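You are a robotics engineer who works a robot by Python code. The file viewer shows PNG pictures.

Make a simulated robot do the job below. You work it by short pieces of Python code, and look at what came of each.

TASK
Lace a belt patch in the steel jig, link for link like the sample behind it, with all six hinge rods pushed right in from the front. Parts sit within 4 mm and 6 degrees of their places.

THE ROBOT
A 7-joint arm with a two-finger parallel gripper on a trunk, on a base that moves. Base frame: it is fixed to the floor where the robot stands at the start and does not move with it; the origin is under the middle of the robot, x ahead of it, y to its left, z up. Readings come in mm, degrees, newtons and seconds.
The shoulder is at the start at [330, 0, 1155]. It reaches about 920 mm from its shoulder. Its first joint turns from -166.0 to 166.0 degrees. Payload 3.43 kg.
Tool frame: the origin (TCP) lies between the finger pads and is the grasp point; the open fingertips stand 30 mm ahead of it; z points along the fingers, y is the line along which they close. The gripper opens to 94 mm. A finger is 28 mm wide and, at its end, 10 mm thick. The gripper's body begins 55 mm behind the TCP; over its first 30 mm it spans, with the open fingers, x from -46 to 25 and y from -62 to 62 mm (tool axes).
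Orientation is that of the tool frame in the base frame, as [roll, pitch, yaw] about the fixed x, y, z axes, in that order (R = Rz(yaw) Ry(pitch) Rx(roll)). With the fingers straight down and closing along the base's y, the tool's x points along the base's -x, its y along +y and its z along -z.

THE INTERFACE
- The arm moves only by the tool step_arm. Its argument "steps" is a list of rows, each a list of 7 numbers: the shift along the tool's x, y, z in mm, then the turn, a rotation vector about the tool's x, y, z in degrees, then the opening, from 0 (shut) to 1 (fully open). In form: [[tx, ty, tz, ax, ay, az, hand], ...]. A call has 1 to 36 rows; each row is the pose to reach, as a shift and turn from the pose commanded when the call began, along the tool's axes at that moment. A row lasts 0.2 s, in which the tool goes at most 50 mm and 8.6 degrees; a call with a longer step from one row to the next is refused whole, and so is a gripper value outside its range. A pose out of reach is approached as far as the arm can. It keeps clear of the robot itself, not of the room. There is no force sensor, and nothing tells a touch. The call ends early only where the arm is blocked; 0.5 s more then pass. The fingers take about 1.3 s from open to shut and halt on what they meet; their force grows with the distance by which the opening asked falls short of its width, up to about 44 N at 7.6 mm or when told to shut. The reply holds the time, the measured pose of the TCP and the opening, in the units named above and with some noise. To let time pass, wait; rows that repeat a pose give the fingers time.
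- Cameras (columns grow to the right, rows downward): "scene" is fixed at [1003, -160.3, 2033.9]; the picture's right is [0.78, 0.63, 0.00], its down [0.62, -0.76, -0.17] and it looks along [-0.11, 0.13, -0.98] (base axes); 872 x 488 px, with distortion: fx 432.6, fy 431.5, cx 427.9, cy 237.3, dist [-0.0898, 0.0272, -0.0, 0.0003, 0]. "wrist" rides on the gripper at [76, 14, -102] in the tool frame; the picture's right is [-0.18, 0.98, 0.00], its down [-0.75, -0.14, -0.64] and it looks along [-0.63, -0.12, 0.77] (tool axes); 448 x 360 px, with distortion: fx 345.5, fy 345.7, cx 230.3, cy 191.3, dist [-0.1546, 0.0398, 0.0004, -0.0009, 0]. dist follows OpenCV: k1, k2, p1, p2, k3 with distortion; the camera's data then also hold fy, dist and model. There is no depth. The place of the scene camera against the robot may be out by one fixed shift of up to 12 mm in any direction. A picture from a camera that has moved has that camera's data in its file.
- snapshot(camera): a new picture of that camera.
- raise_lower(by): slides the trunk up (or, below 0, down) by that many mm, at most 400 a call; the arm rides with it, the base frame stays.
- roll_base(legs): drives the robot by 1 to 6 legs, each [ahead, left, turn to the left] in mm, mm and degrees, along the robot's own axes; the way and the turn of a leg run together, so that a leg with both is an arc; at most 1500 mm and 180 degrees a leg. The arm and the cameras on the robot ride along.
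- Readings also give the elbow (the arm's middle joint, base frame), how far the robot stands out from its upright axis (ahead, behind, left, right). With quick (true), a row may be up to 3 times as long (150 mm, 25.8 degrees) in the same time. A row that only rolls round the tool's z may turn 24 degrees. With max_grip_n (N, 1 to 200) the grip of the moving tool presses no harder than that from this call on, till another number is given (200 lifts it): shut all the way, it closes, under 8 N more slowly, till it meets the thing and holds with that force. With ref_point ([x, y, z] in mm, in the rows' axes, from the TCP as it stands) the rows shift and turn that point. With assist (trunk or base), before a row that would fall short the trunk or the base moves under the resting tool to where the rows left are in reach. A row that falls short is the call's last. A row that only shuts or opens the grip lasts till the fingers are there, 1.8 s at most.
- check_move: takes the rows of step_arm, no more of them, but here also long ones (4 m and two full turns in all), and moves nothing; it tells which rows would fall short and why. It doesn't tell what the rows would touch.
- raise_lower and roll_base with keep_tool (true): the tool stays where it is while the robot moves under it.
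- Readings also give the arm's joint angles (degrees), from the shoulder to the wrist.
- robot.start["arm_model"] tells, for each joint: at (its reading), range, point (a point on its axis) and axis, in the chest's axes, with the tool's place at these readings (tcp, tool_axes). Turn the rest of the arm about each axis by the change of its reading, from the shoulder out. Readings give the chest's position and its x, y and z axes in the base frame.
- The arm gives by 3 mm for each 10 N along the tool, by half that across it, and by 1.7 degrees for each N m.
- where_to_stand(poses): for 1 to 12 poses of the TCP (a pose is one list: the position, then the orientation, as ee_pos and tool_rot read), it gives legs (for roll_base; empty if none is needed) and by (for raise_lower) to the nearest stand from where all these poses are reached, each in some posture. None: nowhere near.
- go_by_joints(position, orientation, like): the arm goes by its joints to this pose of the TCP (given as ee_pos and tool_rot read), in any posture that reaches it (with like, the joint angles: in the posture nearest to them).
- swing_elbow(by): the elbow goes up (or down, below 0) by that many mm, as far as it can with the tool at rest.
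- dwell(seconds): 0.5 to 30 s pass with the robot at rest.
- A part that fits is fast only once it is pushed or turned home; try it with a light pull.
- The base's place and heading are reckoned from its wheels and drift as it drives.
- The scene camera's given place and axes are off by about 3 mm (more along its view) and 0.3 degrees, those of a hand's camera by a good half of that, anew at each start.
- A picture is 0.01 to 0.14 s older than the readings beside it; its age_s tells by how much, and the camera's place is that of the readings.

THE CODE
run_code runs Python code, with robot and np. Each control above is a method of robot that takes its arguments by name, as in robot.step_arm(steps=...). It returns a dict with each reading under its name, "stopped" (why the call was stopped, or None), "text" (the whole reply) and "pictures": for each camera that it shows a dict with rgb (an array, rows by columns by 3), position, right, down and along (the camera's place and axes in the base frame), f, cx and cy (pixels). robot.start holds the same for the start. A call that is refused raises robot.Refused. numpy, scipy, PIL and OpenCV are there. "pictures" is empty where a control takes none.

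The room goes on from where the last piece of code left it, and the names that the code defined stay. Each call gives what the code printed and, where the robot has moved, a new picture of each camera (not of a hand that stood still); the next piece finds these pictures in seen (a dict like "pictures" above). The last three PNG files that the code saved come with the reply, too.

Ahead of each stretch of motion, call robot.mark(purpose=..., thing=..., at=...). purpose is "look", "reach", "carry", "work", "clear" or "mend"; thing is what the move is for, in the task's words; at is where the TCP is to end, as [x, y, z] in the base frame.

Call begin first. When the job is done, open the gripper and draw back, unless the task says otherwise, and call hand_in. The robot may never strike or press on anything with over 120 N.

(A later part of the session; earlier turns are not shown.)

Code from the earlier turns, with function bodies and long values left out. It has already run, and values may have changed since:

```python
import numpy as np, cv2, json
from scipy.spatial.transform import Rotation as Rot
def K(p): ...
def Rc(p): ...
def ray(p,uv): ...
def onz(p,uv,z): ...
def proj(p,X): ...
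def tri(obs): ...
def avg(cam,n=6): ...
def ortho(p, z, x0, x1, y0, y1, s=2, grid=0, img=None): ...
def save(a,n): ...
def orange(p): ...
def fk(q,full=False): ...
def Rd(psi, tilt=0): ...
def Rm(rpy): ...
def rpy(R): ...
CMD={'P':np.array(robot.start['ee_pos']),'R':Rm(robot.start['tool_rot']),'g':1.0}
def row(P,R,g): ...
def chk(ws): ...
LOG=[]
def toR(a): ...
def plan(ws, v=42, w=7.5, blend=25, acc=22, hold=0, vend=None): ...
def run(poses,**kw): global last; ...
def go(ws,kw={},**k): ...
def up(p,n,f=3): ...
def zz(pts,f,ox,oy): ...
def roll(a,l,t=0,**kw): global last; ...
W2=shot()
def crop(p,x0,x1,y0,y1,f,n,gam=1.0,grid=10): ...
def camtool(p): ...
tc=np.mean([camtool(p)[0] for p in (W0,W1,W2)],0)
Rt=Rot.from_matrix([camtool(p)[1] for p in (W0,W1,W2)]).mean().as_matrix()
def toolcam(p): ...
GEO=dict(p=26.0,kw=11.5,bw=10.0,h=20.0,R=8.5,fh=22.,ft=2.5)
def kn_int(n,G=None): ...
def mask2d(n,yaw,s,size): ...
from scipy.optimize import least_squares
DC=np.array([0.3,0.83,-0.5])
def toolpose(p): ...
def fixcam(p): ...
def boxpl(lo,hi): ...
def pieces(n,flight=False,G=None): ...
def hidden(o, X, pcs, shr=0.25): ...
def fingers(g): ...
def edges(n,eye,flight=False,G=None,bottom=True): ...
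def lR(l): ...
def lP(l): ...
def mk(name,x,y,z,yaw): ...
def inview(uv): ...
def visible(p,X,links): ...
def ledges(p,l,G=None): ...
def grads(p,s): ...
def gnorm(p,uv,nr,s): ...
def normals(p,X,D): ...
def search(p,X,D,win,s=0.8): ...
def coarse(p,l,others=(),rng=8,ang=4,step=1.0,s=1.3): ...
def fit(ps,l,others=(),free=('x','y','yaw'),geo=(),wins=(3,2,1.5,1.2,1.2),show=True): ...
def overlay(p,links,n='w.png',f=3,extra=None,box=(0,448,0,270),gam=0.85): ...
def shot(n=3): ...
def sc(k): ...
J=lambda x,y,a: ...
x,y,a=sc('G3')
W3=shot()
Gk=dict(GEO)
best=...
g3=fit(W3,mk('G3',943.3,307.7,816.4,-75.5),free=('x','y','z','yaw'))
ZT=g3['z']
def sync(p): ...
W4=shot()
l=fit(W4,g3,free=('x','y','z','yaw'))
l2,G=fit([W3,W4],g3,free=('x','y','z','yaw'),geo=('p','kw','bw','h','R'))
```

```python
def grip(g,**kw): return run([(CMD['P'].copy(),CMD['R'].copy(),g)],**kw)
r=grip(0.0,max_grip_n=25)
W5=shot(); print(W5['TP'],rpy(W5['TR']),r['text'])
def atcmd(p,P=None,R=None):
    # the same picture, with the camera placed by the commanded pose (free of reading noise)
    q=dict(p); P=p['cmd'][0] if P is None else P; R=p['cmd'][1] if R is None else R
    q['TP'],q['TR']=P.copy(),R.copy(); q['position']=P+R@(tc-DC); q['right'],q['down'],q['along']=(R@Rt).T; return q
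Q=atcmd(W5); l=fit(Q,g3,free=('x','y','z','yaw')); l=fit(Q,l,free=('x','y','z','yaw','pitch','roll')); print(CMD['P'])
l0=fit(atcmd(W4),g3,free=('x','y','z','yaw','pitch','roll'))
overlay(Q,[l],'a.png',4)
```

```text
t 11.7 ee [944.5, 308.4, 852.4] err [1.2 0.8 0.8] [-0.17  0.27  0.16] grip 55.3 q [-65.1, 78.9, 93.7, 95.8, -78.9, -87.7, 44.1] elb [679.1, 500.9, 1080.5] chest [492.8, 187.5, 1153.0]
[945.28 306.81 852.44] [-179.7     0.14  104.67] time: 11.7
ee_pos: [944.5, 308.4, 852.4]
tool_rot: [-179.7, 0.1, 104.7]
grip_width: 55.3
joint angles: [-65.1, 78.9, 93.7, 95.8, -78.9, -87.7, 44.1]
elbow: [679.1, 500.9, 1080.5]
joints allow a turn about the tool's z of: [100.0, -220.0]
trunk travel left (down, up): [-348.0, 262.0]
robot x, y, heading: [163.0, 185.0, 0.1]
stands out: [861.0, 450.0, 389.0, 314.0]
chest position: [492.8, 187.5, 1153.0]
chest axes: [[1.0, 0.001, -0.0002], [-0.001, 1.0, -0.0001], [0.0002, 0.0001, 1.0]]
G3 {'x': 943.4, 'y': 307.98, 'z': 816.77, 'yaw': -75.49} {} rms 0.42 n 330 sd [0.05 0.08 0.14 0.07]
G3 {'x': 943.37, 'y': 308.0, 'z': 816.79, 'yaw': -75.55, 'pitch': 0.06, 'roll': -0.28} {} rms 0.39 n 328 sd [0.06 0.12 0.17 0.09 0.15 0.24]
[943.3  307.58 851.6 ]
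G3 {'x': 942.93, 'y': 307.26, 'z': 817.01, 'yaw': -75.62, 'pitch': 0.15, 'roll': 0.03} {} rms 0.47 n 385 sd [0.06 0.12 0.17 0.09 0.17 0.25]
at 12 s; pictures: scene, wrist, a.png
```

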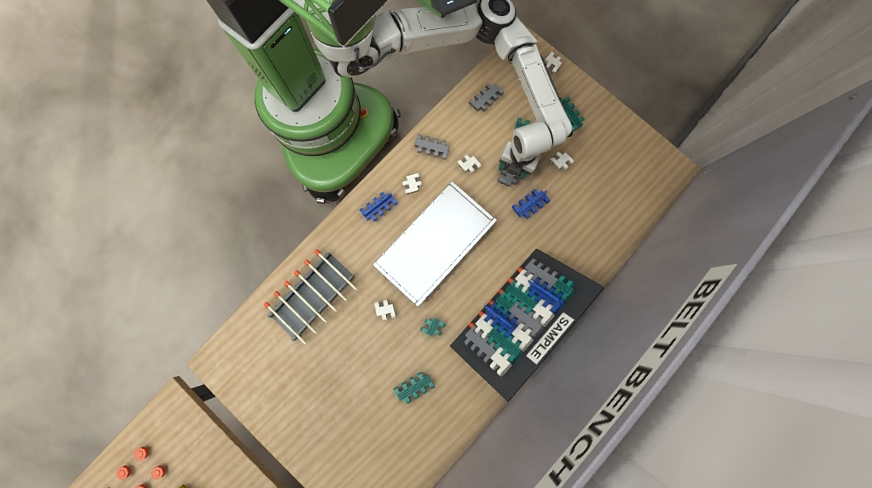

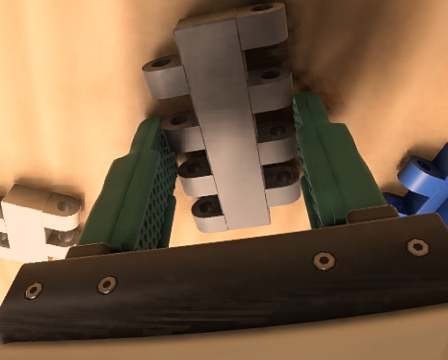

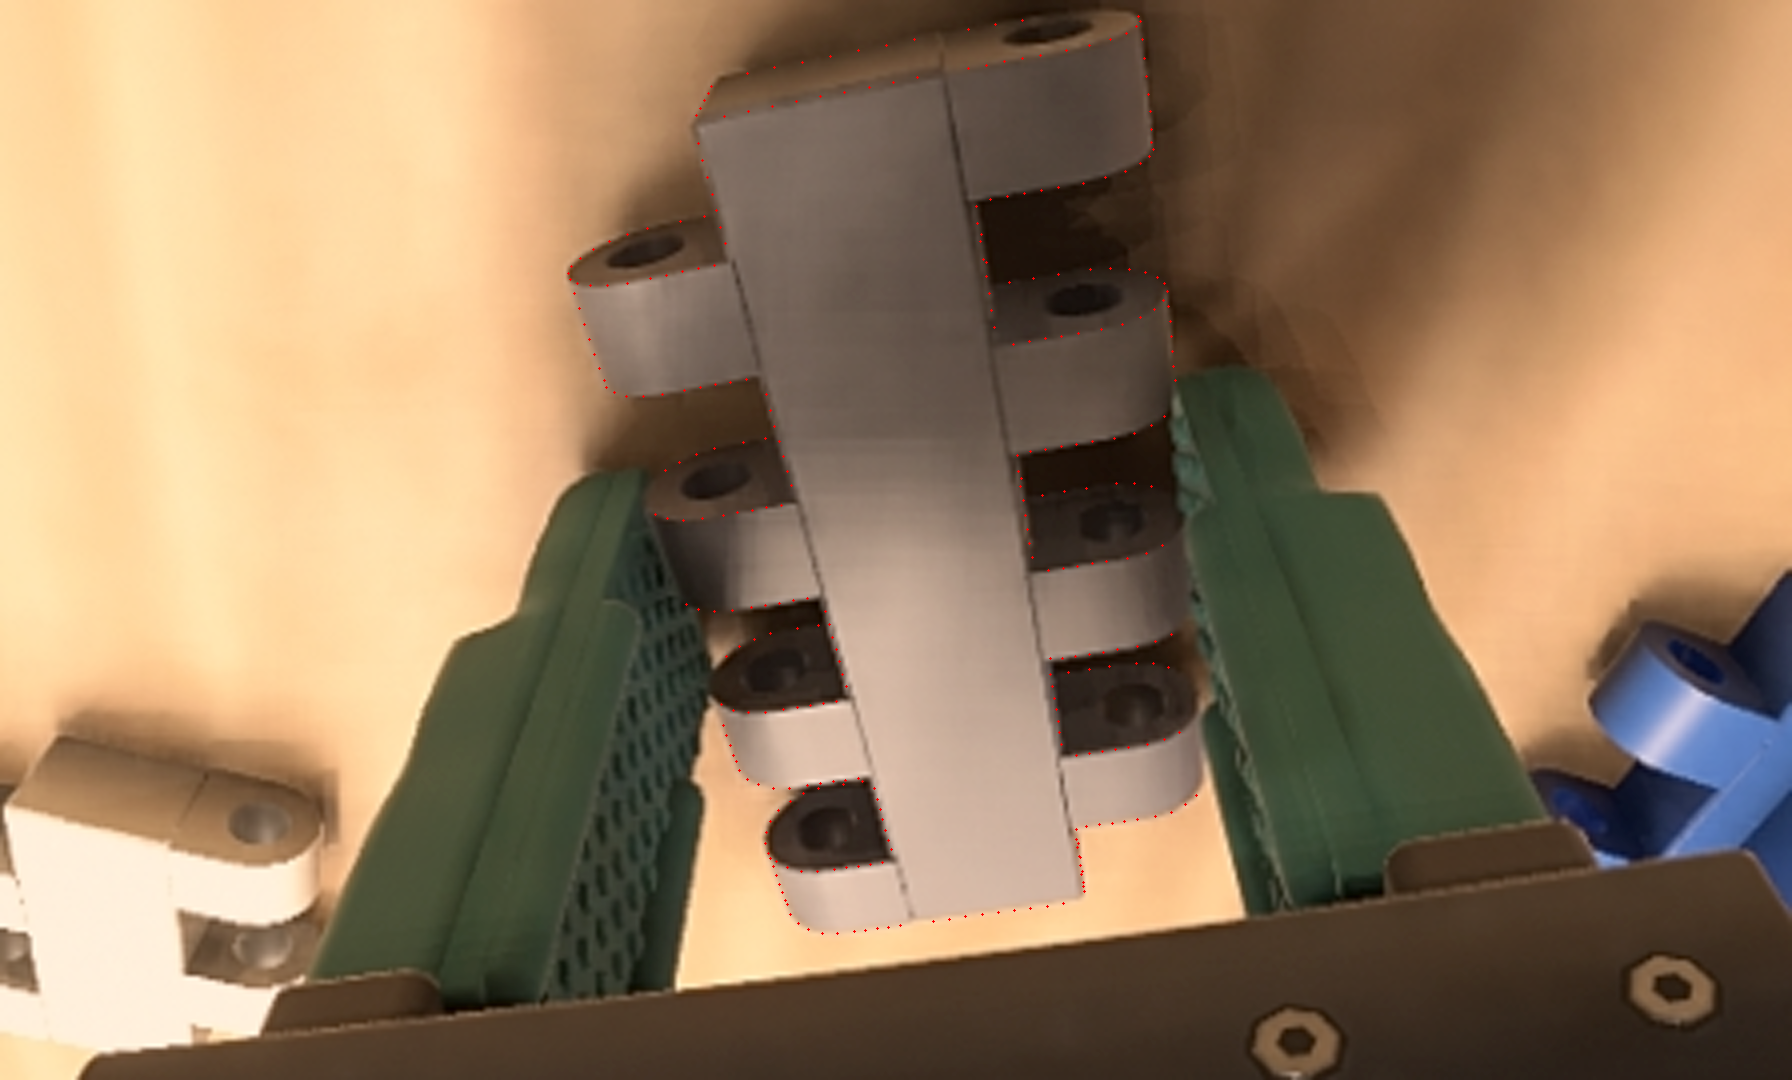

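```python
def inhand(q,l): 
    R=q['TR']; return R.T@(lP(l)-q['TP']),R.T@lR(l)
def held(name,h,P=None,R=None):
    P=CMD['P'] if P is None else P; R=CMD['R'] if R is None else R
    c=P+R@h[0]; e=Rot.from_matrix(R@h[1]).as_euler('ZYX',degrees=True); l=mk(name,*c,e[0]); l['pitch'],l['roll']=e[1],e[2]; return l
H=inhand(Q,l); print(H[0])
robot.mark(purpose='carry',thing='long grey link',at=[889.6,115.5,896])
P0=CMD['P'].copy()
go([(P0+[0,0,45],None),((905,185,930),-15),((889.6,115.5,925),-3.3),((889.6,115.5,909),-3.3)],hold=2,vend=10)
W6=shot(); Q6=atcmd(W6); print(W6['TP'],rpy(W6['TR']))
l=fit(Q6,held('G3',H),free=('x','y','z','yaw','pitch','roll')); print(inhand(Q6,l)[0])
crop(W6,0,448,0,270,4,'a.png',1.0,20)
```

```text
[ 0.39  0.18 34.81]
t 15.5 ee [890.9, 115.0, 911.6] err [ 1.3 -0.5  2.6] [-0.19  0.21  0.2 ] grip 54.9 q [-45.8, 79.3, 87.0, 110.9, -81.3, -96.4, -61.1] elb [772.3, 421.9, 1085.6] chest [493.3, 187.4, 1150.1]
[890.89 115.69 910.94] [-179.75   -0.23  176.85]
G3 {'x': 889.25, 'y': 115.6, 'z': 874.16, 'yaw': -3.26, 'pitch': -0.02, 'roll': -0.14} {} rms 0.50 n 306 sd [0.15 0.09 0.23 0.09 0.2  0.31]
[ 0.36  0.08 34.84]
at 16 s; pictures: scene, wrist, a.png
```

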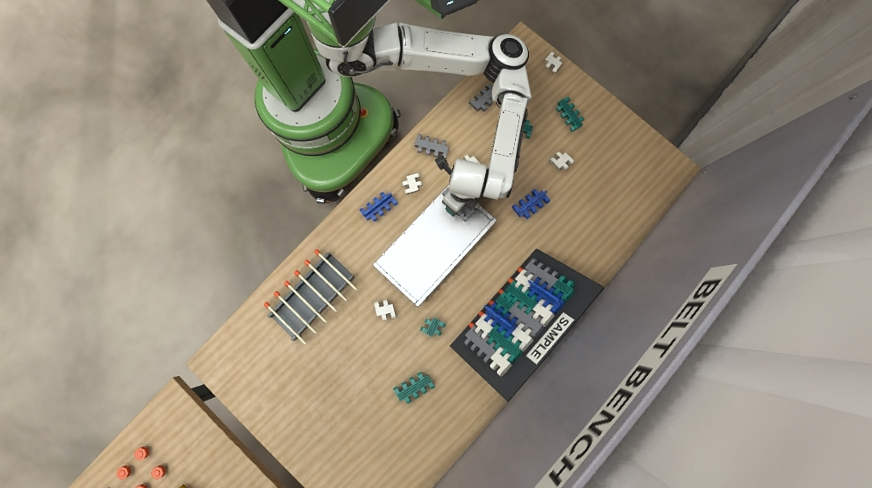

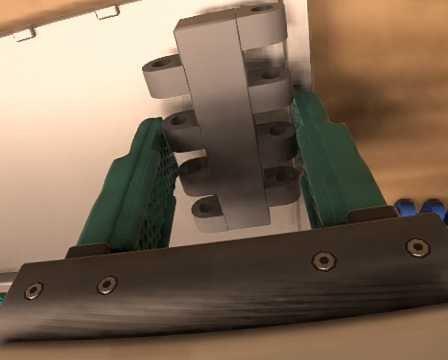

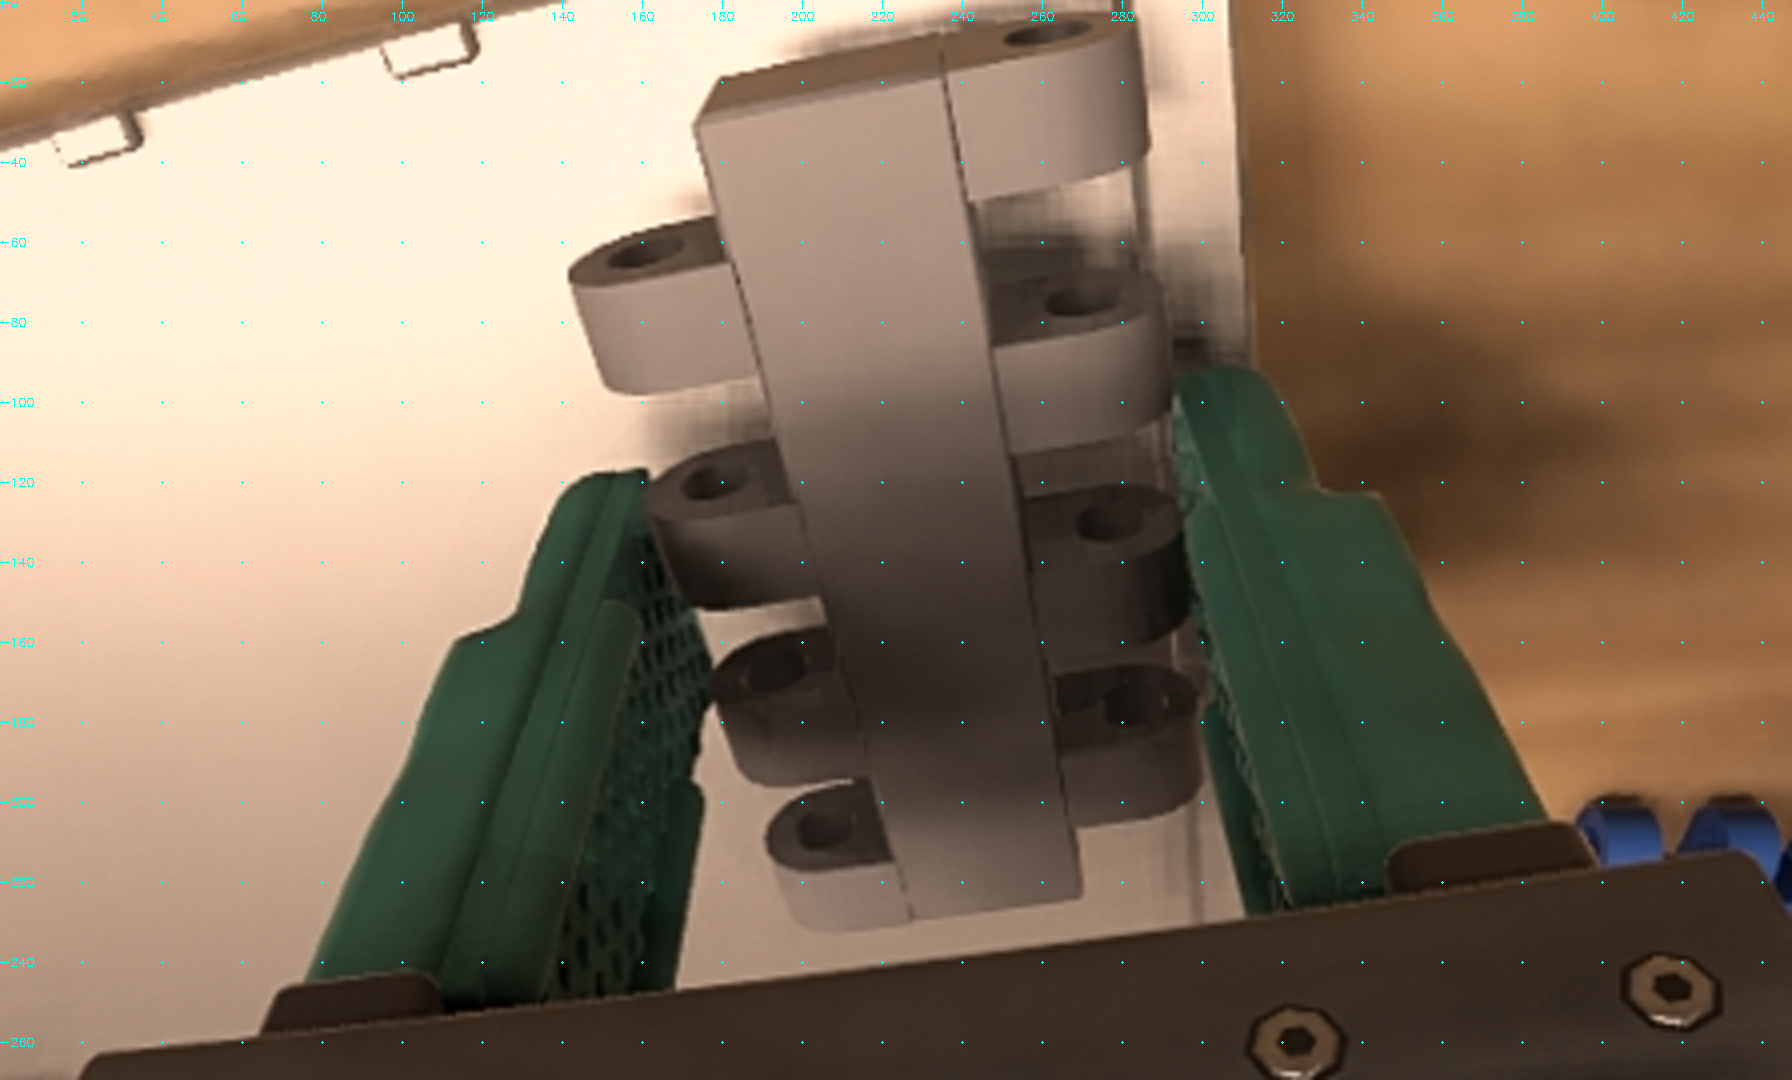

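```python
crop(W6,0,135,0,50,13,'a.png',1.6,5); crop(W6,265,325,0,240,6,'b.png',1.0,10); crop(W6,0,60,250,290,14,'c.png',1.0,5)
```

```text
at 16 s; pictures: a.png, b.png, c.png
```

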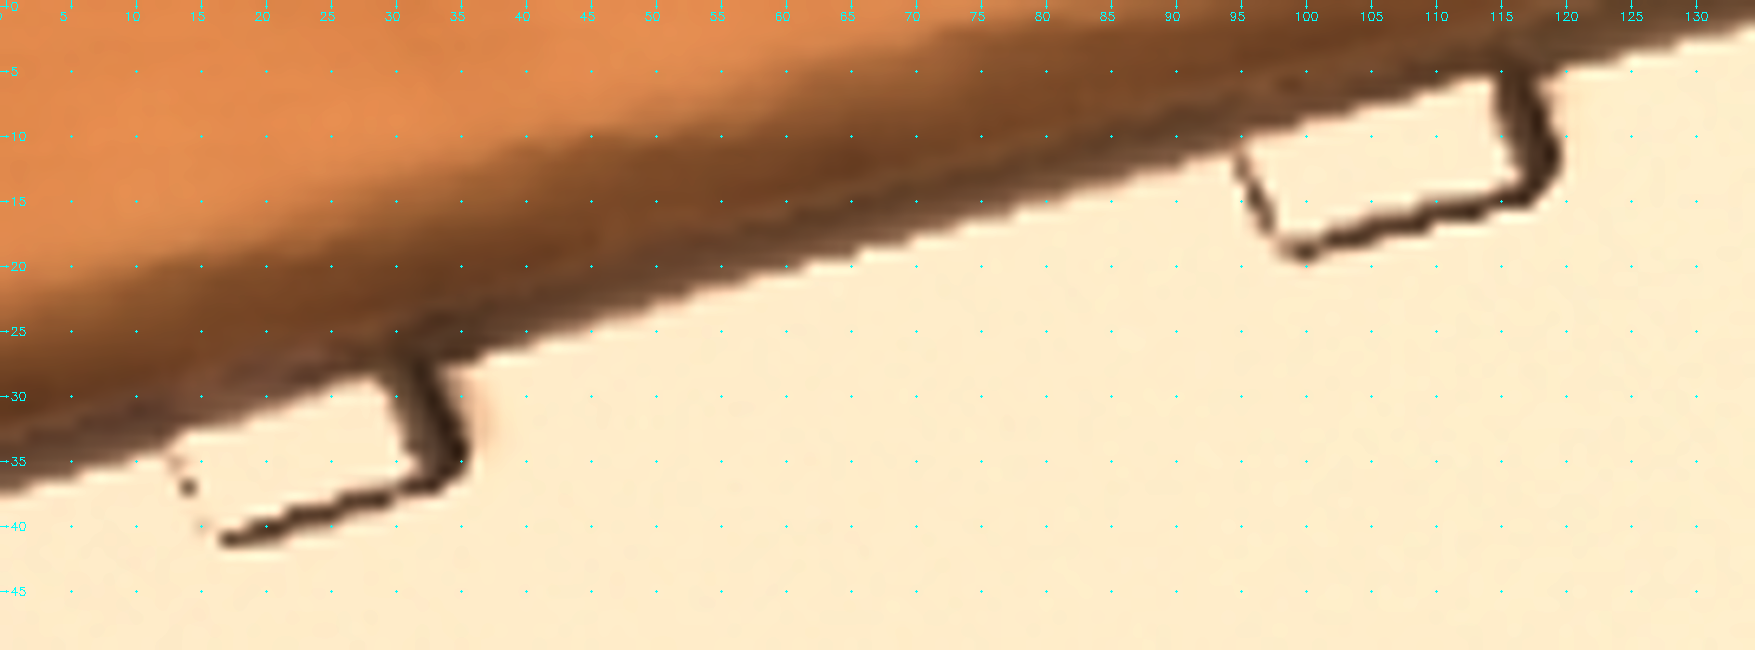

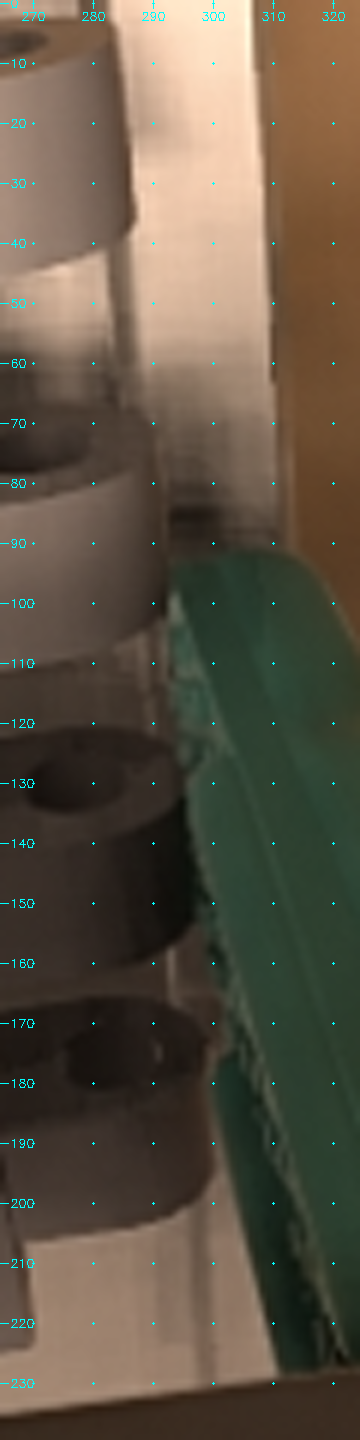

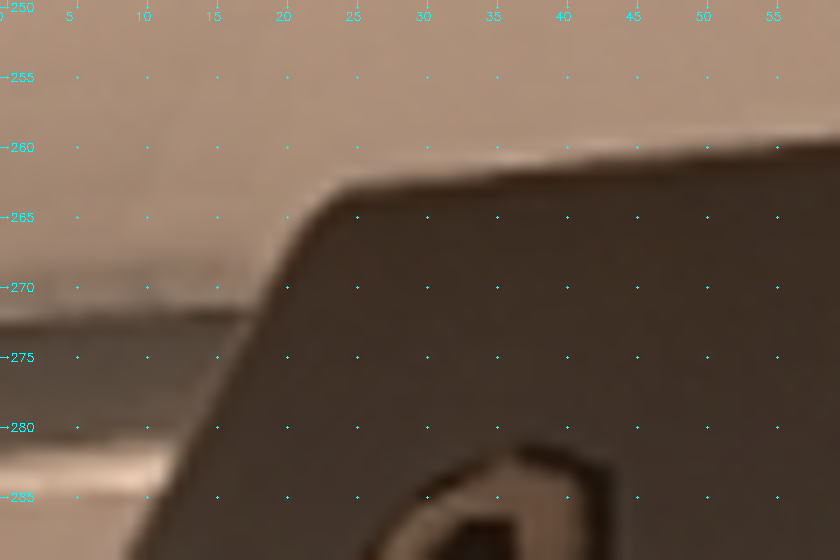

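```python
JG=dict(x=829.4,y=-1.2,z=861.,yaw=-3.3,pw=5.,ph=3.,vf=150.,fh=4.,fw=10.,ub=155.,bh=10.,uf=-4.)
def jR(J): return Rot.from_euler('z',J['yaw'],degrees=True).as_matrix()
def j2w(X,J=None): J=J or JG; return np.array(X,float)@jR(J).T+[J['x'],J['y'],J['z']]
def w2j(X,J=None): J=J or JG; return (np.array(X,float)-[J['x'],J['y'],J['z']])@jR(J)
def jline(name,J):
    U=np.array([1.,0,0]);V=np.array([0,1.,0])
    if name[0]=='p':
        v=160-40*int(name[1]); t=name[2:]
        return {'b':((0,v,J['ph']),V),'rt':((0,v-J['pw'],J['ph']),U),'rb':((0,v-J['pw'],0),U),'lt':((0,v+J['pw'],J['ph']),U),'lb':((0,v+J['pw'],0),U)}[t]
    return {'front':((J['uf'],0,0),V),'fib':((0,J['vf'],0),U),'fit':((0,J['vf'],J['fh']),U),'fot':((0,J['vf']+J['fw'],J['fh']),U),
            'gib':((0,-J['vf'],0),U),'git':((0,-J['vf'],J['fh']),U),'got':((0,-J['vf']-J['fw'],J['fh']),U),
            'bb':((J['ub'],0,0),V),'bt':((J['ub'],0,J['bh']),V),'fb':((J['ub'],0,J['fh']),V)}[name]
O6={'p2b':[(101,18.6),(115,15.1)],'p2rt':[(95.2,12.5),(97,17)],'p2lt':[(115.2,7),(116.5,12.5)],'p2lb':[(118.2,7),(119.6,11)],
'p3b':[(18,41),(31,37.3)],'p3rt':[(13.2,35),(15,39.5)],'p3lt':[(30,30),(31.5,34.5)],'p3lb':[(33.8,29),(35.5,33.5)],
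'front':[(0,37.3),(45,24.6),(70,17.9),(90,12.3),(130,3)],'fib':[(282.5,45),(283.8,60),(295.5,205),(296.8,228)],'fit':[(285.7,45),(287,60),(299,205),(300,228)],'fot':[(306.5,2),(309,45),(310.7,75)],'bb':[(1,272.5),(16,271.6)],'bt':[(1,281.5),(11,281)]}
O2={'p1b':[(113,41.2),(126,38)],'p1rt':[(110,35.5),(111.5,39.5)],'p1lt':[(125.2,32),(126.8,36)],'p1lb':[(127.5,31),(129,35)],
'p2b':[(47,57.8),(58,55)],'p2rt':[(45,55.5)],'p2lt':[(57.2,49),(59,53)],'p2lb':[(60,48),(61.5,52)],
'front':[(3,63.2),(30,55.2),(80,41.9),(150,25.4),(168,21.5)],'fit':[(172.5,25),(180,57.5),(188.5,87),(217.5,196),(226.5,230)],'fot':[(192,22),(200,58),(207,86),(231,194),(240.3,232)],
'bb':[(125,243),(180,236.1),(225,231.3)],'bt':[(120,251.7),(170,246.2),(220,240.5)],'fb':[(229,234.4),(240,233.4)]}
def lres(p,O,J,d=np.zeros(6)):
    out=[]; Q=Rot.from_rotvec(np.radians(d[3:])).as_matrix(); o=p['TP']+Q@(p['position']-p['TP'])+d[:3]
    for k,pts in O.items():
        a,D=jline(k,J); a=j2w(a,J); D=jR(J)@D; n=np.cross(a-o,D); n/=np.linalg.norm(n)
        out+=list(ray(p,pts)@Q.T@n*345)
    return np.array(out)
keys=list(JG)
def f(v):
    J=dict(zip(keys,v)); d2=v[12:18]; d6=v[18:24]; sg=np.array([.7,.7,.7,.15,.15,.15])
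    return np.r_[lres(W2,O2,J,d2)/.4,lres(W6,O6,J,d6)/.4,d2/sg,d6/sg]
r=least_squares(f,np.r_[[JG[k] for k in keys],np.zeros(12)],loss='soft_l1')
sd=np.sqrt(np.diag(np.linalg.inv(r.jac.T@r.jac)))
print({k:(round(v,2),round(s,2)) for k,v,s in zip(keys,r.x.tolist(),sd.tolist())}); print(r.x[12:18],r.x[18:]); print((r.fun*.4).round(1))
JG.update(zip(keys,r.x[:12]))
d6=r.x[18:]; TP6=W6['TP']+d6[:3]; TR6=Rot.from_rotvec(np.radians(d6[3:])).as_matrix()@W6['TR']
l=held('G3',H,TP6,TR6); print(w2j(lP(l)),l['yaw']-JG['yaw'],l['pitch'],l['roll'])
```

```text
{'x': (828.2, 0.6), 'y': (-1.98, 0.56), 'z': (862.37, 0.87), 'yaw': (-3.83, 0.14), 'pw': (4.34, 0.08), 'ph': (3.34, 0.28), 'vf': (149.41, 0.25), 'fh': (4.77, 0.52), 'fw': (10.1, 0.18), 'ub': (153.72, 0.69), 'bh': (9.26, 0.33), 'uf': (-2.97, 0.12)}
[-0.12 -0.01  0.48  0.04  0.07  0.  ] [ 0.12  0.01 -0.48 -0.07 -0.04 -0.01]
[-0.  -0.2 -0.  -0.1  0.2  0.  -0.2 -0.3  0.1  0.2 -0.3 -0.  -0.1  0.   0.2  0.3 -0.  -0.1 -0.1 -0.1 -0.2  0.7  0.  -0.1 -0.  -0.1  0.3 -0.2  0.7  0.1  0.3
 -0.2  0.3  0.1  0.1  0.1 -0.6 -0.2 -0.1 -0.1  0.5  0.3  0.1  0.5 -0.1 -0.2  0.1  0.1 -0.4 -0.1 -0.3  0.1 -0.1  0.2 -0.2  0.   0.1 -0.2  0.3  1.   1.1  0.9
  1.1 -1.  -0.9 -1.7 -1.3 -0.1 -0.  -0.2  0.   0.2 -0.2 -0.1 -0.1 -0.   0.3  0.1  0.2  0.   0.1  0.  -0.3 -0.2 -0.1 -0. ]
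[ 54.29 121.6   13.28] 0.5873978505540216 0.25222497794845483 -0.5943626365733401
at 16 s; pictures: none, as the robot has not moved
```

```python
CMD['R']=Rot.from_rotvec(np.radians([-.21,.24,.21])).as_matrix()@CMD['R']; CMD['P']=TP6.copy()
U0=2.7
def slot(r,long):
    # centre of a link in jig axes
    front=(r%2==1)==long
    u=U0+(49.375 if long else 24.375)+(0 if front else (50 if long else 100))
    return np.array([u,160-40*r,0.])
def toolfor(h,c,yaw):
    # tool pose that puts the held link level at c with this yaw
    Rl=Rot.from_euler('z',yaw,degrees=True).as_matrix(); R=Rl@h[1].T; return np.array(c)-R@h[0],R
Q6=atcmd(W6,CMD['P'],CMD['R']); l=fit(Q6,held('G3',H),free=('x','y','z','yaw','pitch','roll')); H=inhand(Q6,l)
P,R=toolfor(H,j2w(slot(1,True)+[0,0,0.2]),JG['yaw']); print(P,rpy(R),CMD['P'],rpy(CMD['R']))
go([(P+[0,0,7],R),(P,R)],v=6,acc=6,blend=3,hold=2)
W7=shot(); Q7=atcmd(W7); print(W7['TP'],rpy(W7['TR']))
l=fit(Q7,held('G3',H),free=('x','y','z','yaw','pitch','roll')); print(inhand(Q7,l)[0])
def jpts(J=None):
    J=J or JG; P=[]
    def seg(a,b,m): P.extend(np.linspace(a,b,m))
    for k in range(1,8):
        v=160-40*k; seg((0,v-J['pw'],J['ph']),(0,v+J['pw'],J['ph']),5)
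        for s in (1,-1): seg((-3,v+s*J['pw'],J['ph']),(0,v+s*J['pw'],J['ph']),3)
    seg((J['uf'],-160,0),(J['uf'],160,0),81)
    for s in (1,-1):
        for vv in (J['vf'],J['vf']+J['fw']): seg((0,s*vv,J['fh']),(J['ub'],s*vv,J['fh']),40)
    for z in (0,J['bh']): seg((J['ub'],-150,z),(J['ub'],150,z),76)
    return j2w(np.array(P),J)
overlay(Q7,[l],'a.png',4,extra=jpts())
```

```text
G3 {'x': 890.51, 'y': 115.68, 'z': 875.62, 'yaw': -3.05, 'pitch': 0.2, 'roll': -0.36} {} rms 0.50 n 306 sd [0.15 0.09 0.23 0.09 0.2  0.31]
[888.54 114.07 897.42] [179.86  -0.02 176.13] [891.01 115.7  910.46] [-179.78   -0.23  176.91]
t 16.8 ee [888.5, 113.6, 900.9] err [-0.  -0.5  3.5] [ 0.46 -0.05 -0.03] grip 54.9 q [-45.4, 78.7, 88.1, 111.2, -79.9, -96.3, -61.1] elb [771.2, 420.8, 1080.9] chest [493.0, 187.4, 1150.3]
[890.52 113.12 900.9 ] [179.4    0.05 176.05]
G3 {'x': 888.22, 'y': 114.23, 'z': 862.52, 'yaw': -3.83, 'pitch': -0.07, 'roll': 0.05} {} rms 0.52 n 312 sd [0.15 0.1  0.25 0.1  0.21 0.32]
[ 0.32  0.05 34.9 ]
at 17 s; pictures: scene, wrist, a.png
```

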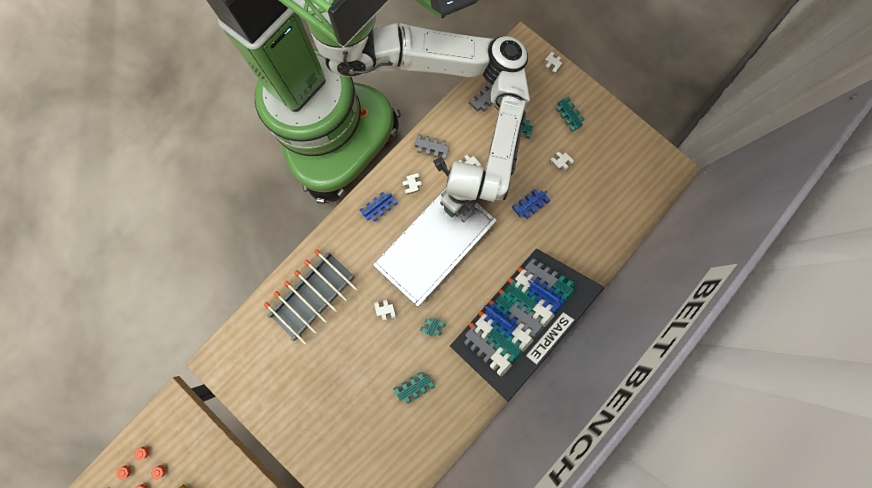

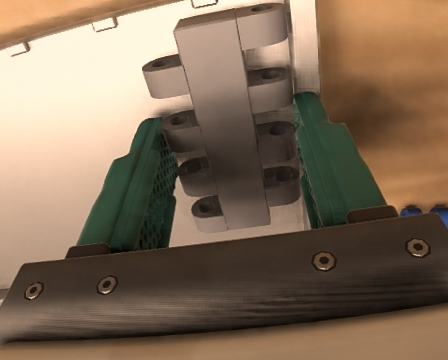

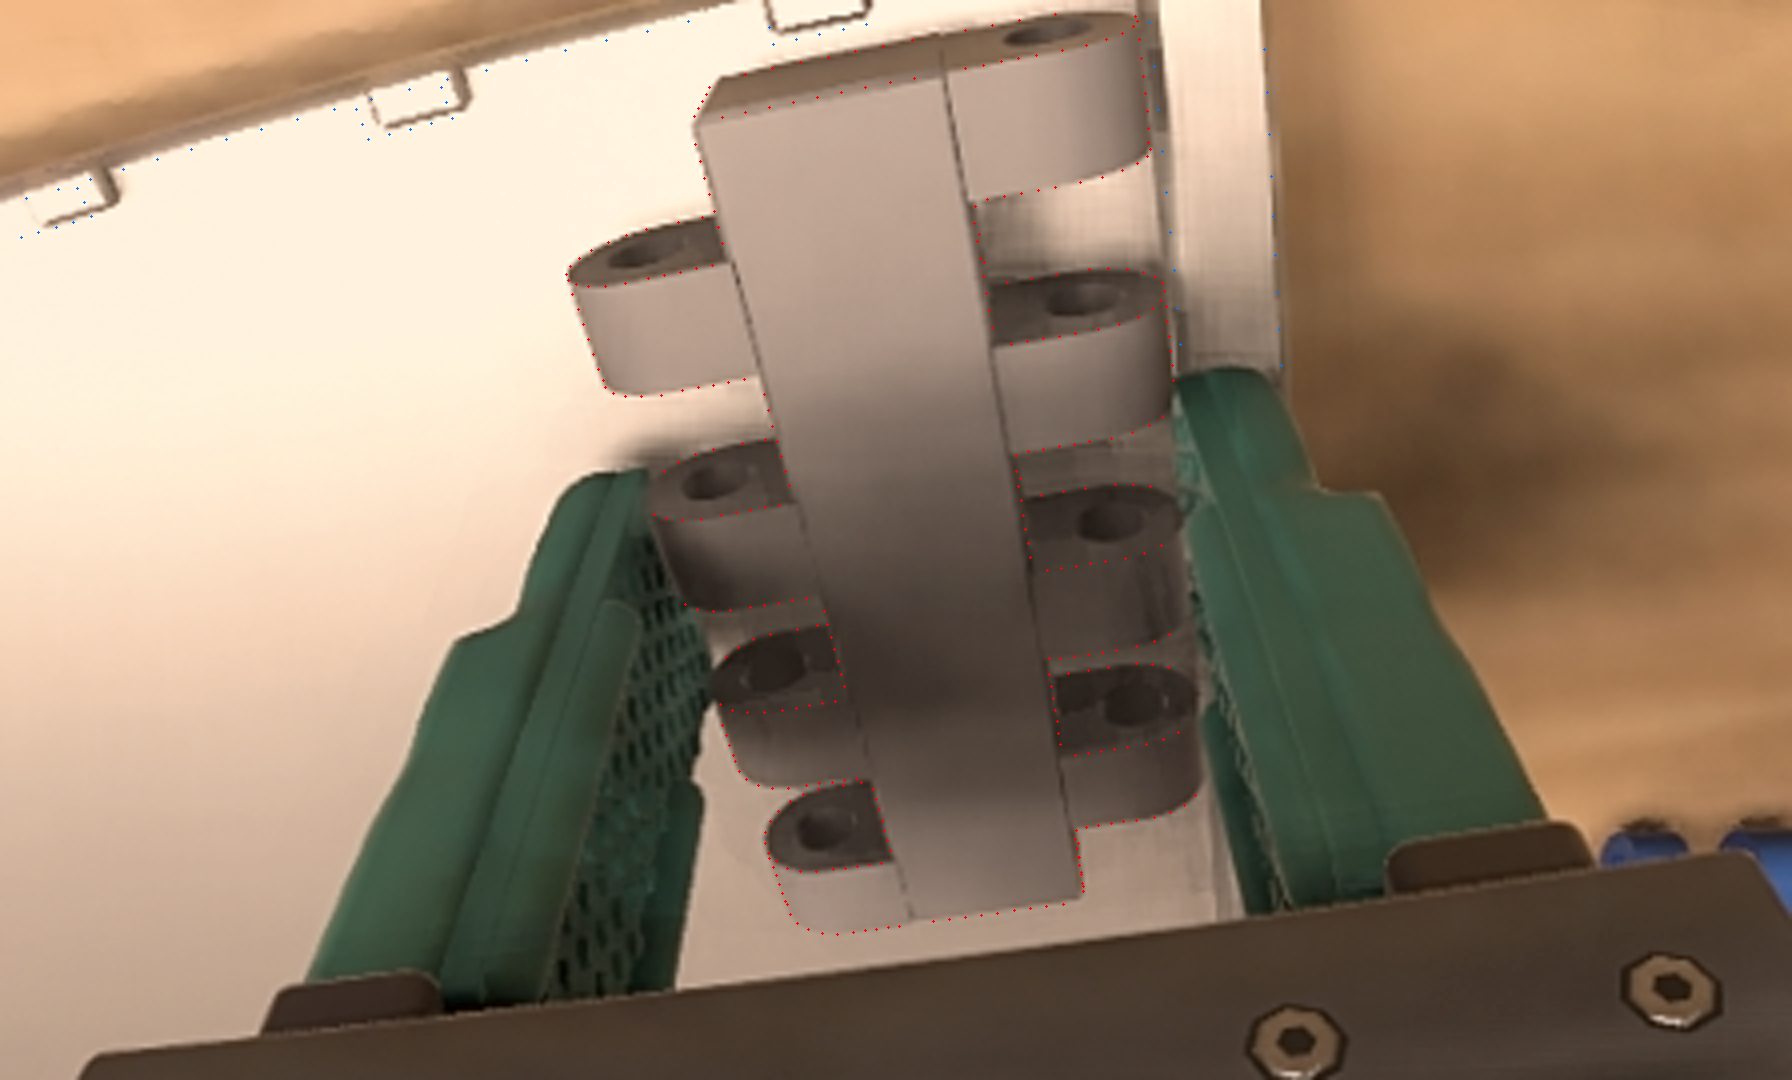

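```python
crop(W7,0,135,0,62,13,'a.png',1.6,5); crop(W7,170,330,0,110,10,'b.png',1.0,5); crop(W7,270,330,190,240,14,'c.png',1.0,5)
```

```text
at 17 s; pictures: a.png, b.png, c.png
```

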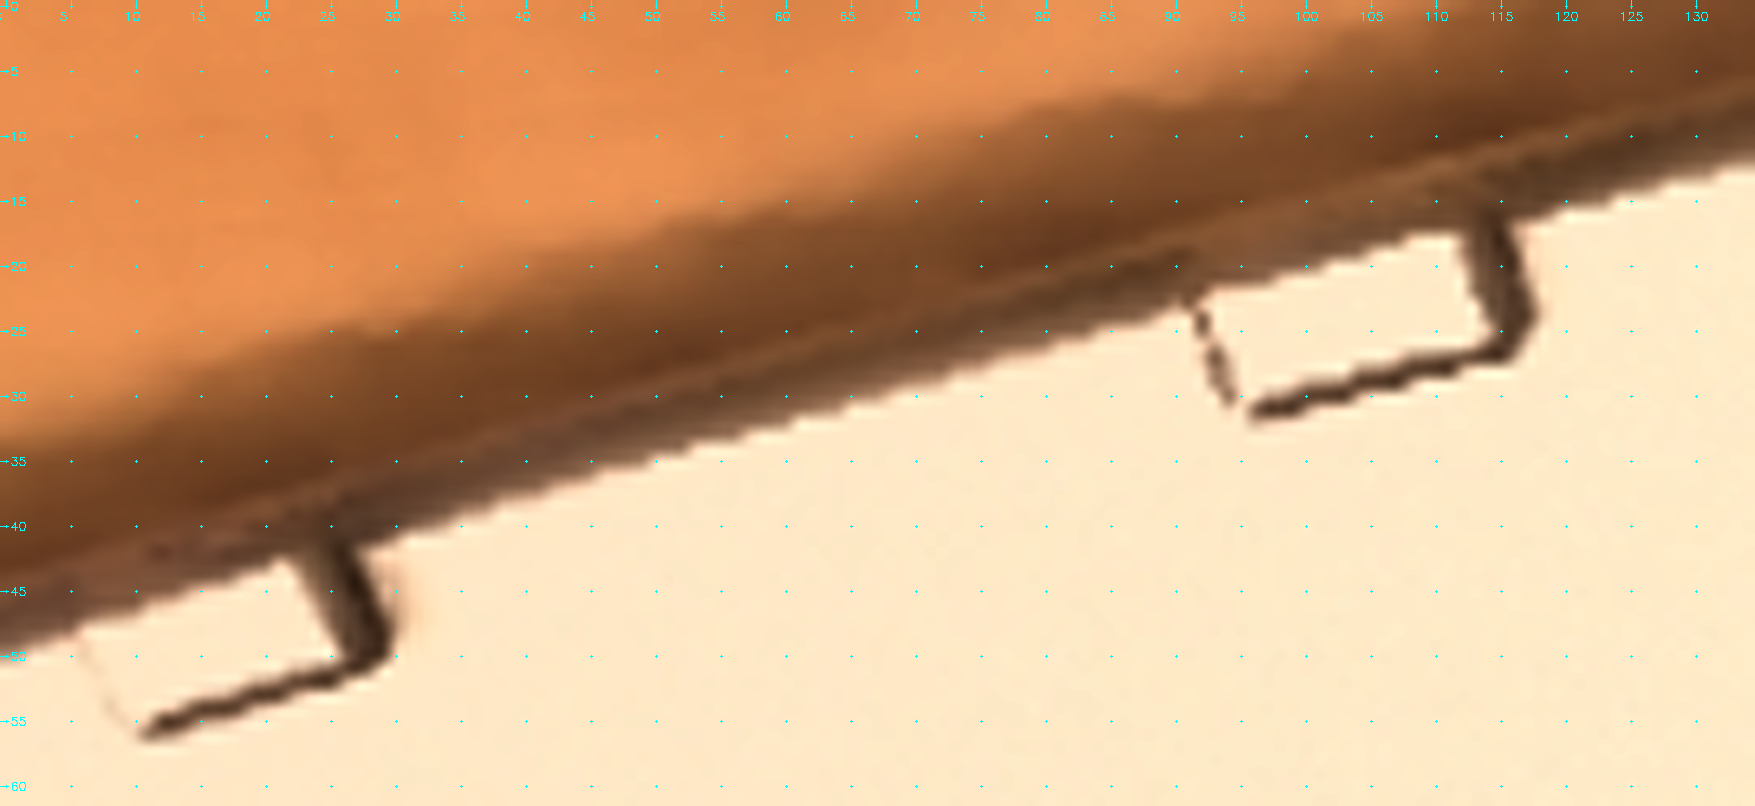

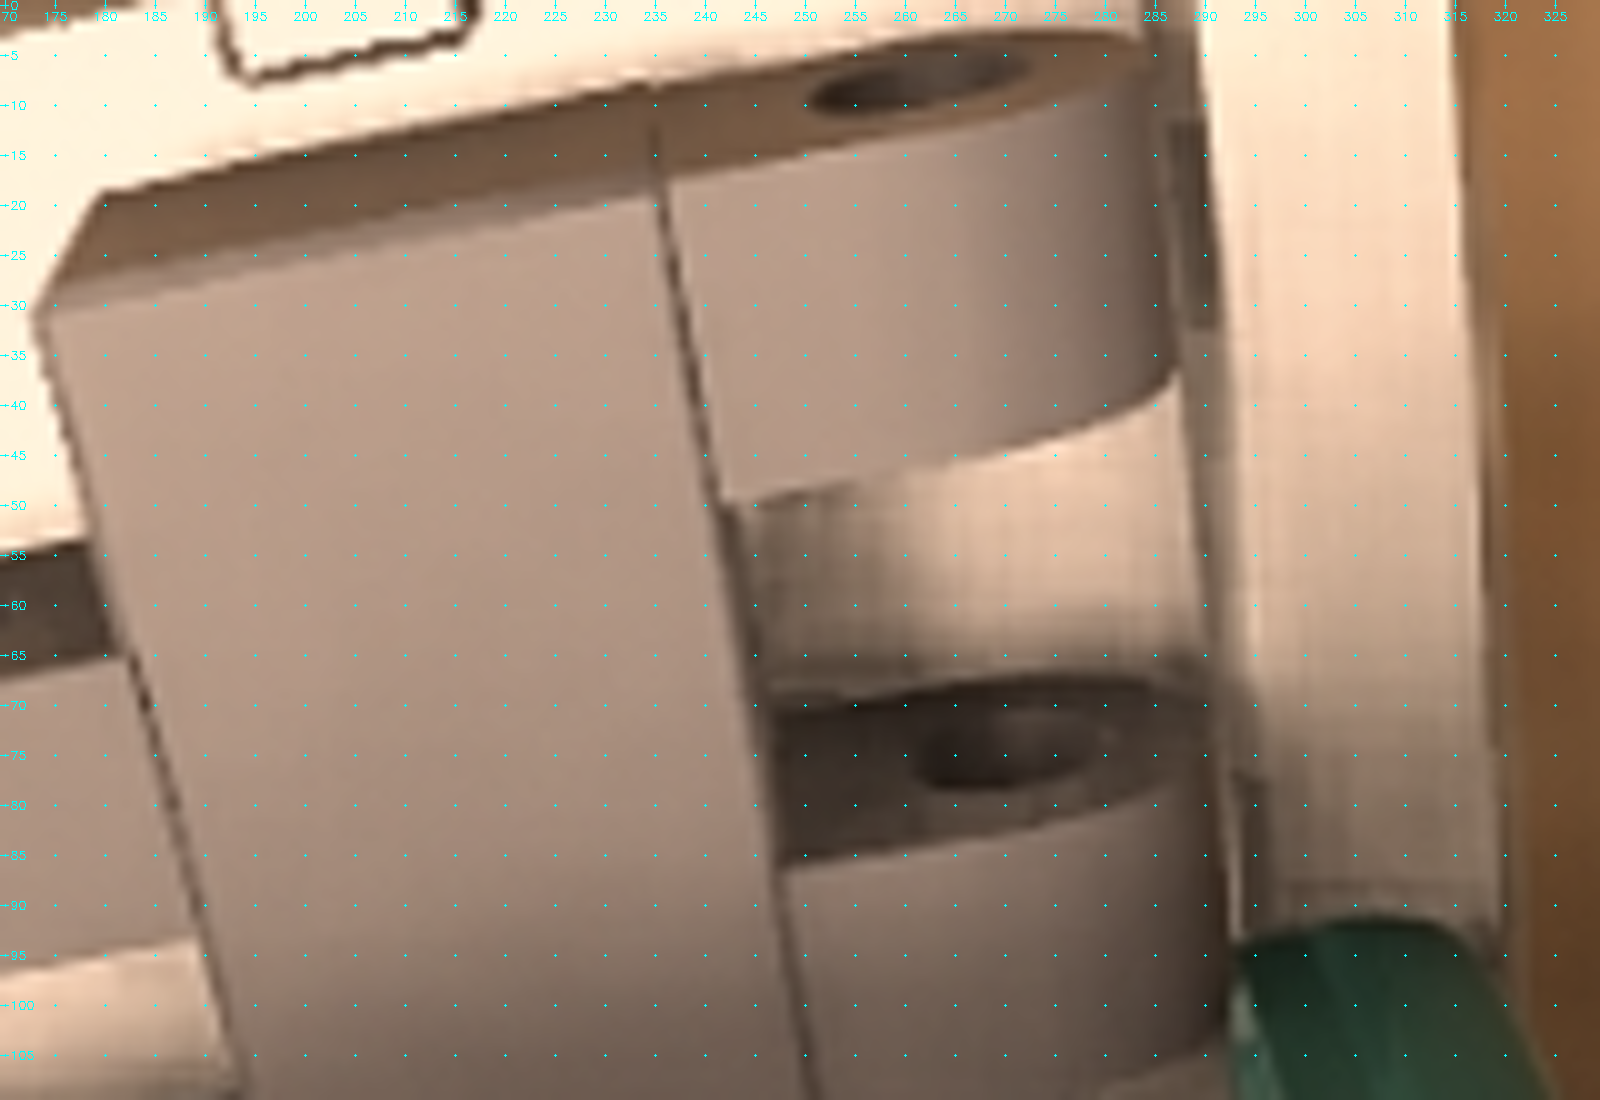

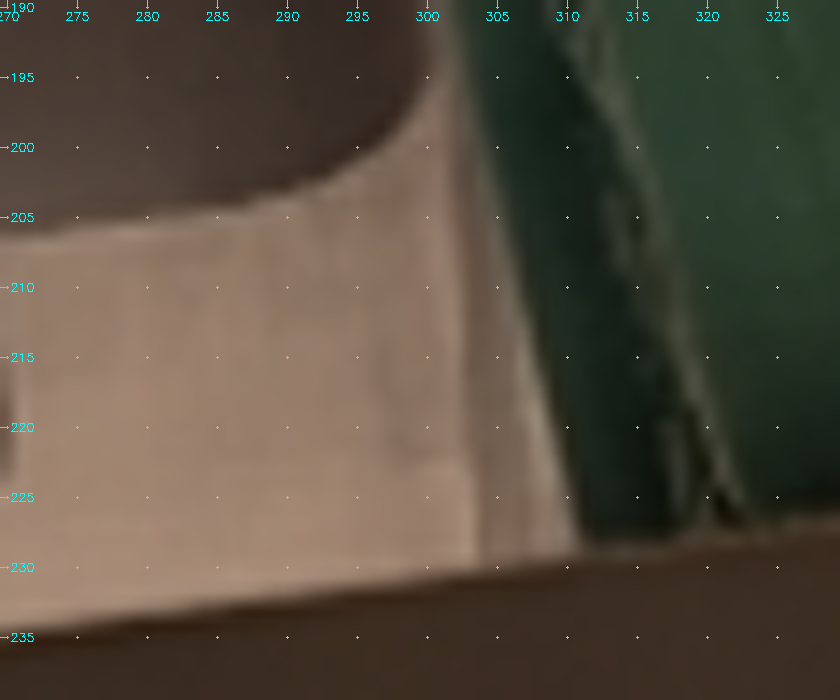

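```python
O7={'p1b':[(196,7.2),(213,3.2)],'p1rt':[(191.5,1.5),(192.5,5)],'p1lt':[(215.2,1)],'p1lb':[(217.5,1)],
'p2b':[(97,31.1),(114,26.9)],'p2rt':[(91.8,24),(94,30)],'p2lt':[(113,19),(114.8,24.5)],'p2lb':[(116.3,18),(118,23)],
'p3b':[(12,55.5),(26,51.2)],'p3rt':[(6.3,49.5),(8.3,54)],'p3lt':[(23.7,44),(26.3,49)],'p3lb':[(27.7,43),(29.8,47.5)],
'front':[(1,49.6),(45,36.2),(70,29.2),(88,23.9),(130,13.2),(180,0.8)],'fib':[(287.7,42),(289.7,60),(301.8,205),(303.4,228)],'fit':[(289.3,2),(292.3,42),(293.8,60),(306.8,220),(307.3,228)],'fot':[(314.3,2),(317,42),(319.3,85)]}
VW=[(W2,O2),(W6,O6),(W7,O7)]
def jfit(VW,keys,sg=np.array([.7,.7,.7,.15,.15,.15])):
    n=len(keys)
    def f(v):
        J=dict(JG); J.update(zip(keys,v)); return np.concatenate([np.r_[lres(p,O,J,v[n+6*i:n+6*i+6])/.4,v[n+6*i:n+6*i+6]/sg] for i,(p,O) in enumerate(VW)])
    r=least_squares(f,np.r_[[JG[k] for k in keys],np.zeros(6*len(VW))],loss='soft_l1')
    sd=np.sqrt(np.diag(np.linalg.inv(r.jac.T@r.jac)))
    print({k:(round(v,2),round(s,2)) for k,v,s in zip(keys,r.x.tolist(),sd.tolist())}); ds=r.x[n:].reshape(-1,6); print(ds)
    J=dict(JG); J.update(zip(keys,r.x[:n].tolist()))
    return J,[(p['TP']+d[:3],Rot.from_rotvec(np.radians(d[3:])).as_matrix()@p['TR']) for (p,O),d in zip(VW,ds)]
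J,ps=jfit(VW,list(JG))
for P,R in ps[1:]:
    l=held('G3',H,P,R); print(P,w2j(lP(l),J),l['yaw']-J['yaw'],l['pitch'],l['roll'])
```

```text
{'x': (828.81, 0.65), 'y': (-2.38, 0.46), 'z': (861.46, 0.6), 'yaw': (-3.79, 0.12), 'pw': (4.41, 0.05), 'ph': (3.3, 0.23), 'vf': (150.01, 0.18), 'fh': (7.11, 0.81), 'fw': (9.84, 0.15), 'ub': (154.1, 0.63), 'bh': (9.4, 0.34), 'uf': (-2.98, 0.09)}
[[ 0.2  -0.26  0.1   0.11  0.    0.03]
 [ 0.55  0.07 -0.33  0.08 -0.02  0.05]
 [-1.36  0.18  0.21  0.03  0.03 -0.08]]
[891.43 115.76 910.61] [ 54.18 122.    14.31] 0.7266712181584389 0.18951512691123507 -0.30196000674660856
[889.16 113.3  901.1 ] [ 52.22 119.89   4.8 ] -0.20025495627563927 -0.047849223195491376 0.4952146681448801
at 17 s; pictures: none, as the robot has not moved
```

```python
def drop(O,ks): return {k:v for k,v in O.items() if k not in ks}
VW2=[(p,drop(O,('fb','fib'))) for p,O in VW]
J2,ps=jfit(VW2,list(JG))
for P,R in ps[1:]:
    l=held('G3',H,P,R); print(P,w2j(lP(l),J2),l['yaw']-J2['yaw'],l['pitch'],l['roll'])
for q in LOG[-4:]:
    P,R=fk(q[4]); print(q[0],P+[492.9,187.5,1152.5],rpy(R),q[2],q[3])
crop(W2,200,255,205,250,22,'a.png',0.9,5); crop(W2,160,205,5,40,25,'b.png',1.0,5)
S2=avg('scene',6); save(cv2.resize(S2['rgb'][200:240,465:505],None,fx=22,fy=22,interpolation=cv2.INTER_CUBIC),'c.png')
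```

```text
{'x': (828.93, 0.67), 'y': (-2.4, 0.46), 'z': (861.66, 0.6), 'yaw': (-3.71, 0.12), 'pw': (4.41, 0.05), 'ph': (3.3, 0.24), 'vf': (150.16, 0.16), 'fh': (7.83, 0.81), 'fw': (9.55, 0.12), 'ub': (154.18, 0.6), 'bh': (9.09, 0.31), 'uf': (-2.98, 0.09)}
[[ 0.15 -0.27 -0.17  0.02  0.02  0.11]
 [ 0.64  0.06 -0.15  0.02 -0.01 -0.02]
 [-1.35  0.2   0.35 -0.02  0.05 -0.07]]
[891.52 115.75 910.79] [ 54.33 121.89  14.29] 0.5781637799854065 0.19457895298506872 -0.3626951947263894
[889.17 113.32 901.25] [ 52.28 119.82   4.75] -0.2826276318179919 -0.03085333756898485 0.4436876154786417
[943.3  307.58 851.6 ] [944.76 306.93 852.66] [-179.7     0.16  104.61] [944.5, 308.7, 852.0] [-179.7, 0.2, 104.8]
[943.3  307.58 851.6 ] [944.66 306.33 852.66] [-179.63    0.09  104.61] [944.5, 308.4, 852.4] [-179.7, 0.1, 104.7]
[889.6 115.5 909. ] [890.51 114.92 913.  ] [-179.72   -0.16  176.77] [890.9, 115.0, 911.6] [-179.8, -0.2, 176.9]
[888.54 114.07 897.42] [887.94 113.06 903.03] [179.47  -0.05 176.02] [888.5, 113.6, 900.9] [179.4, 0.0, 176.1]
at 17 s; pictures: a.png, b.png, c.png
```

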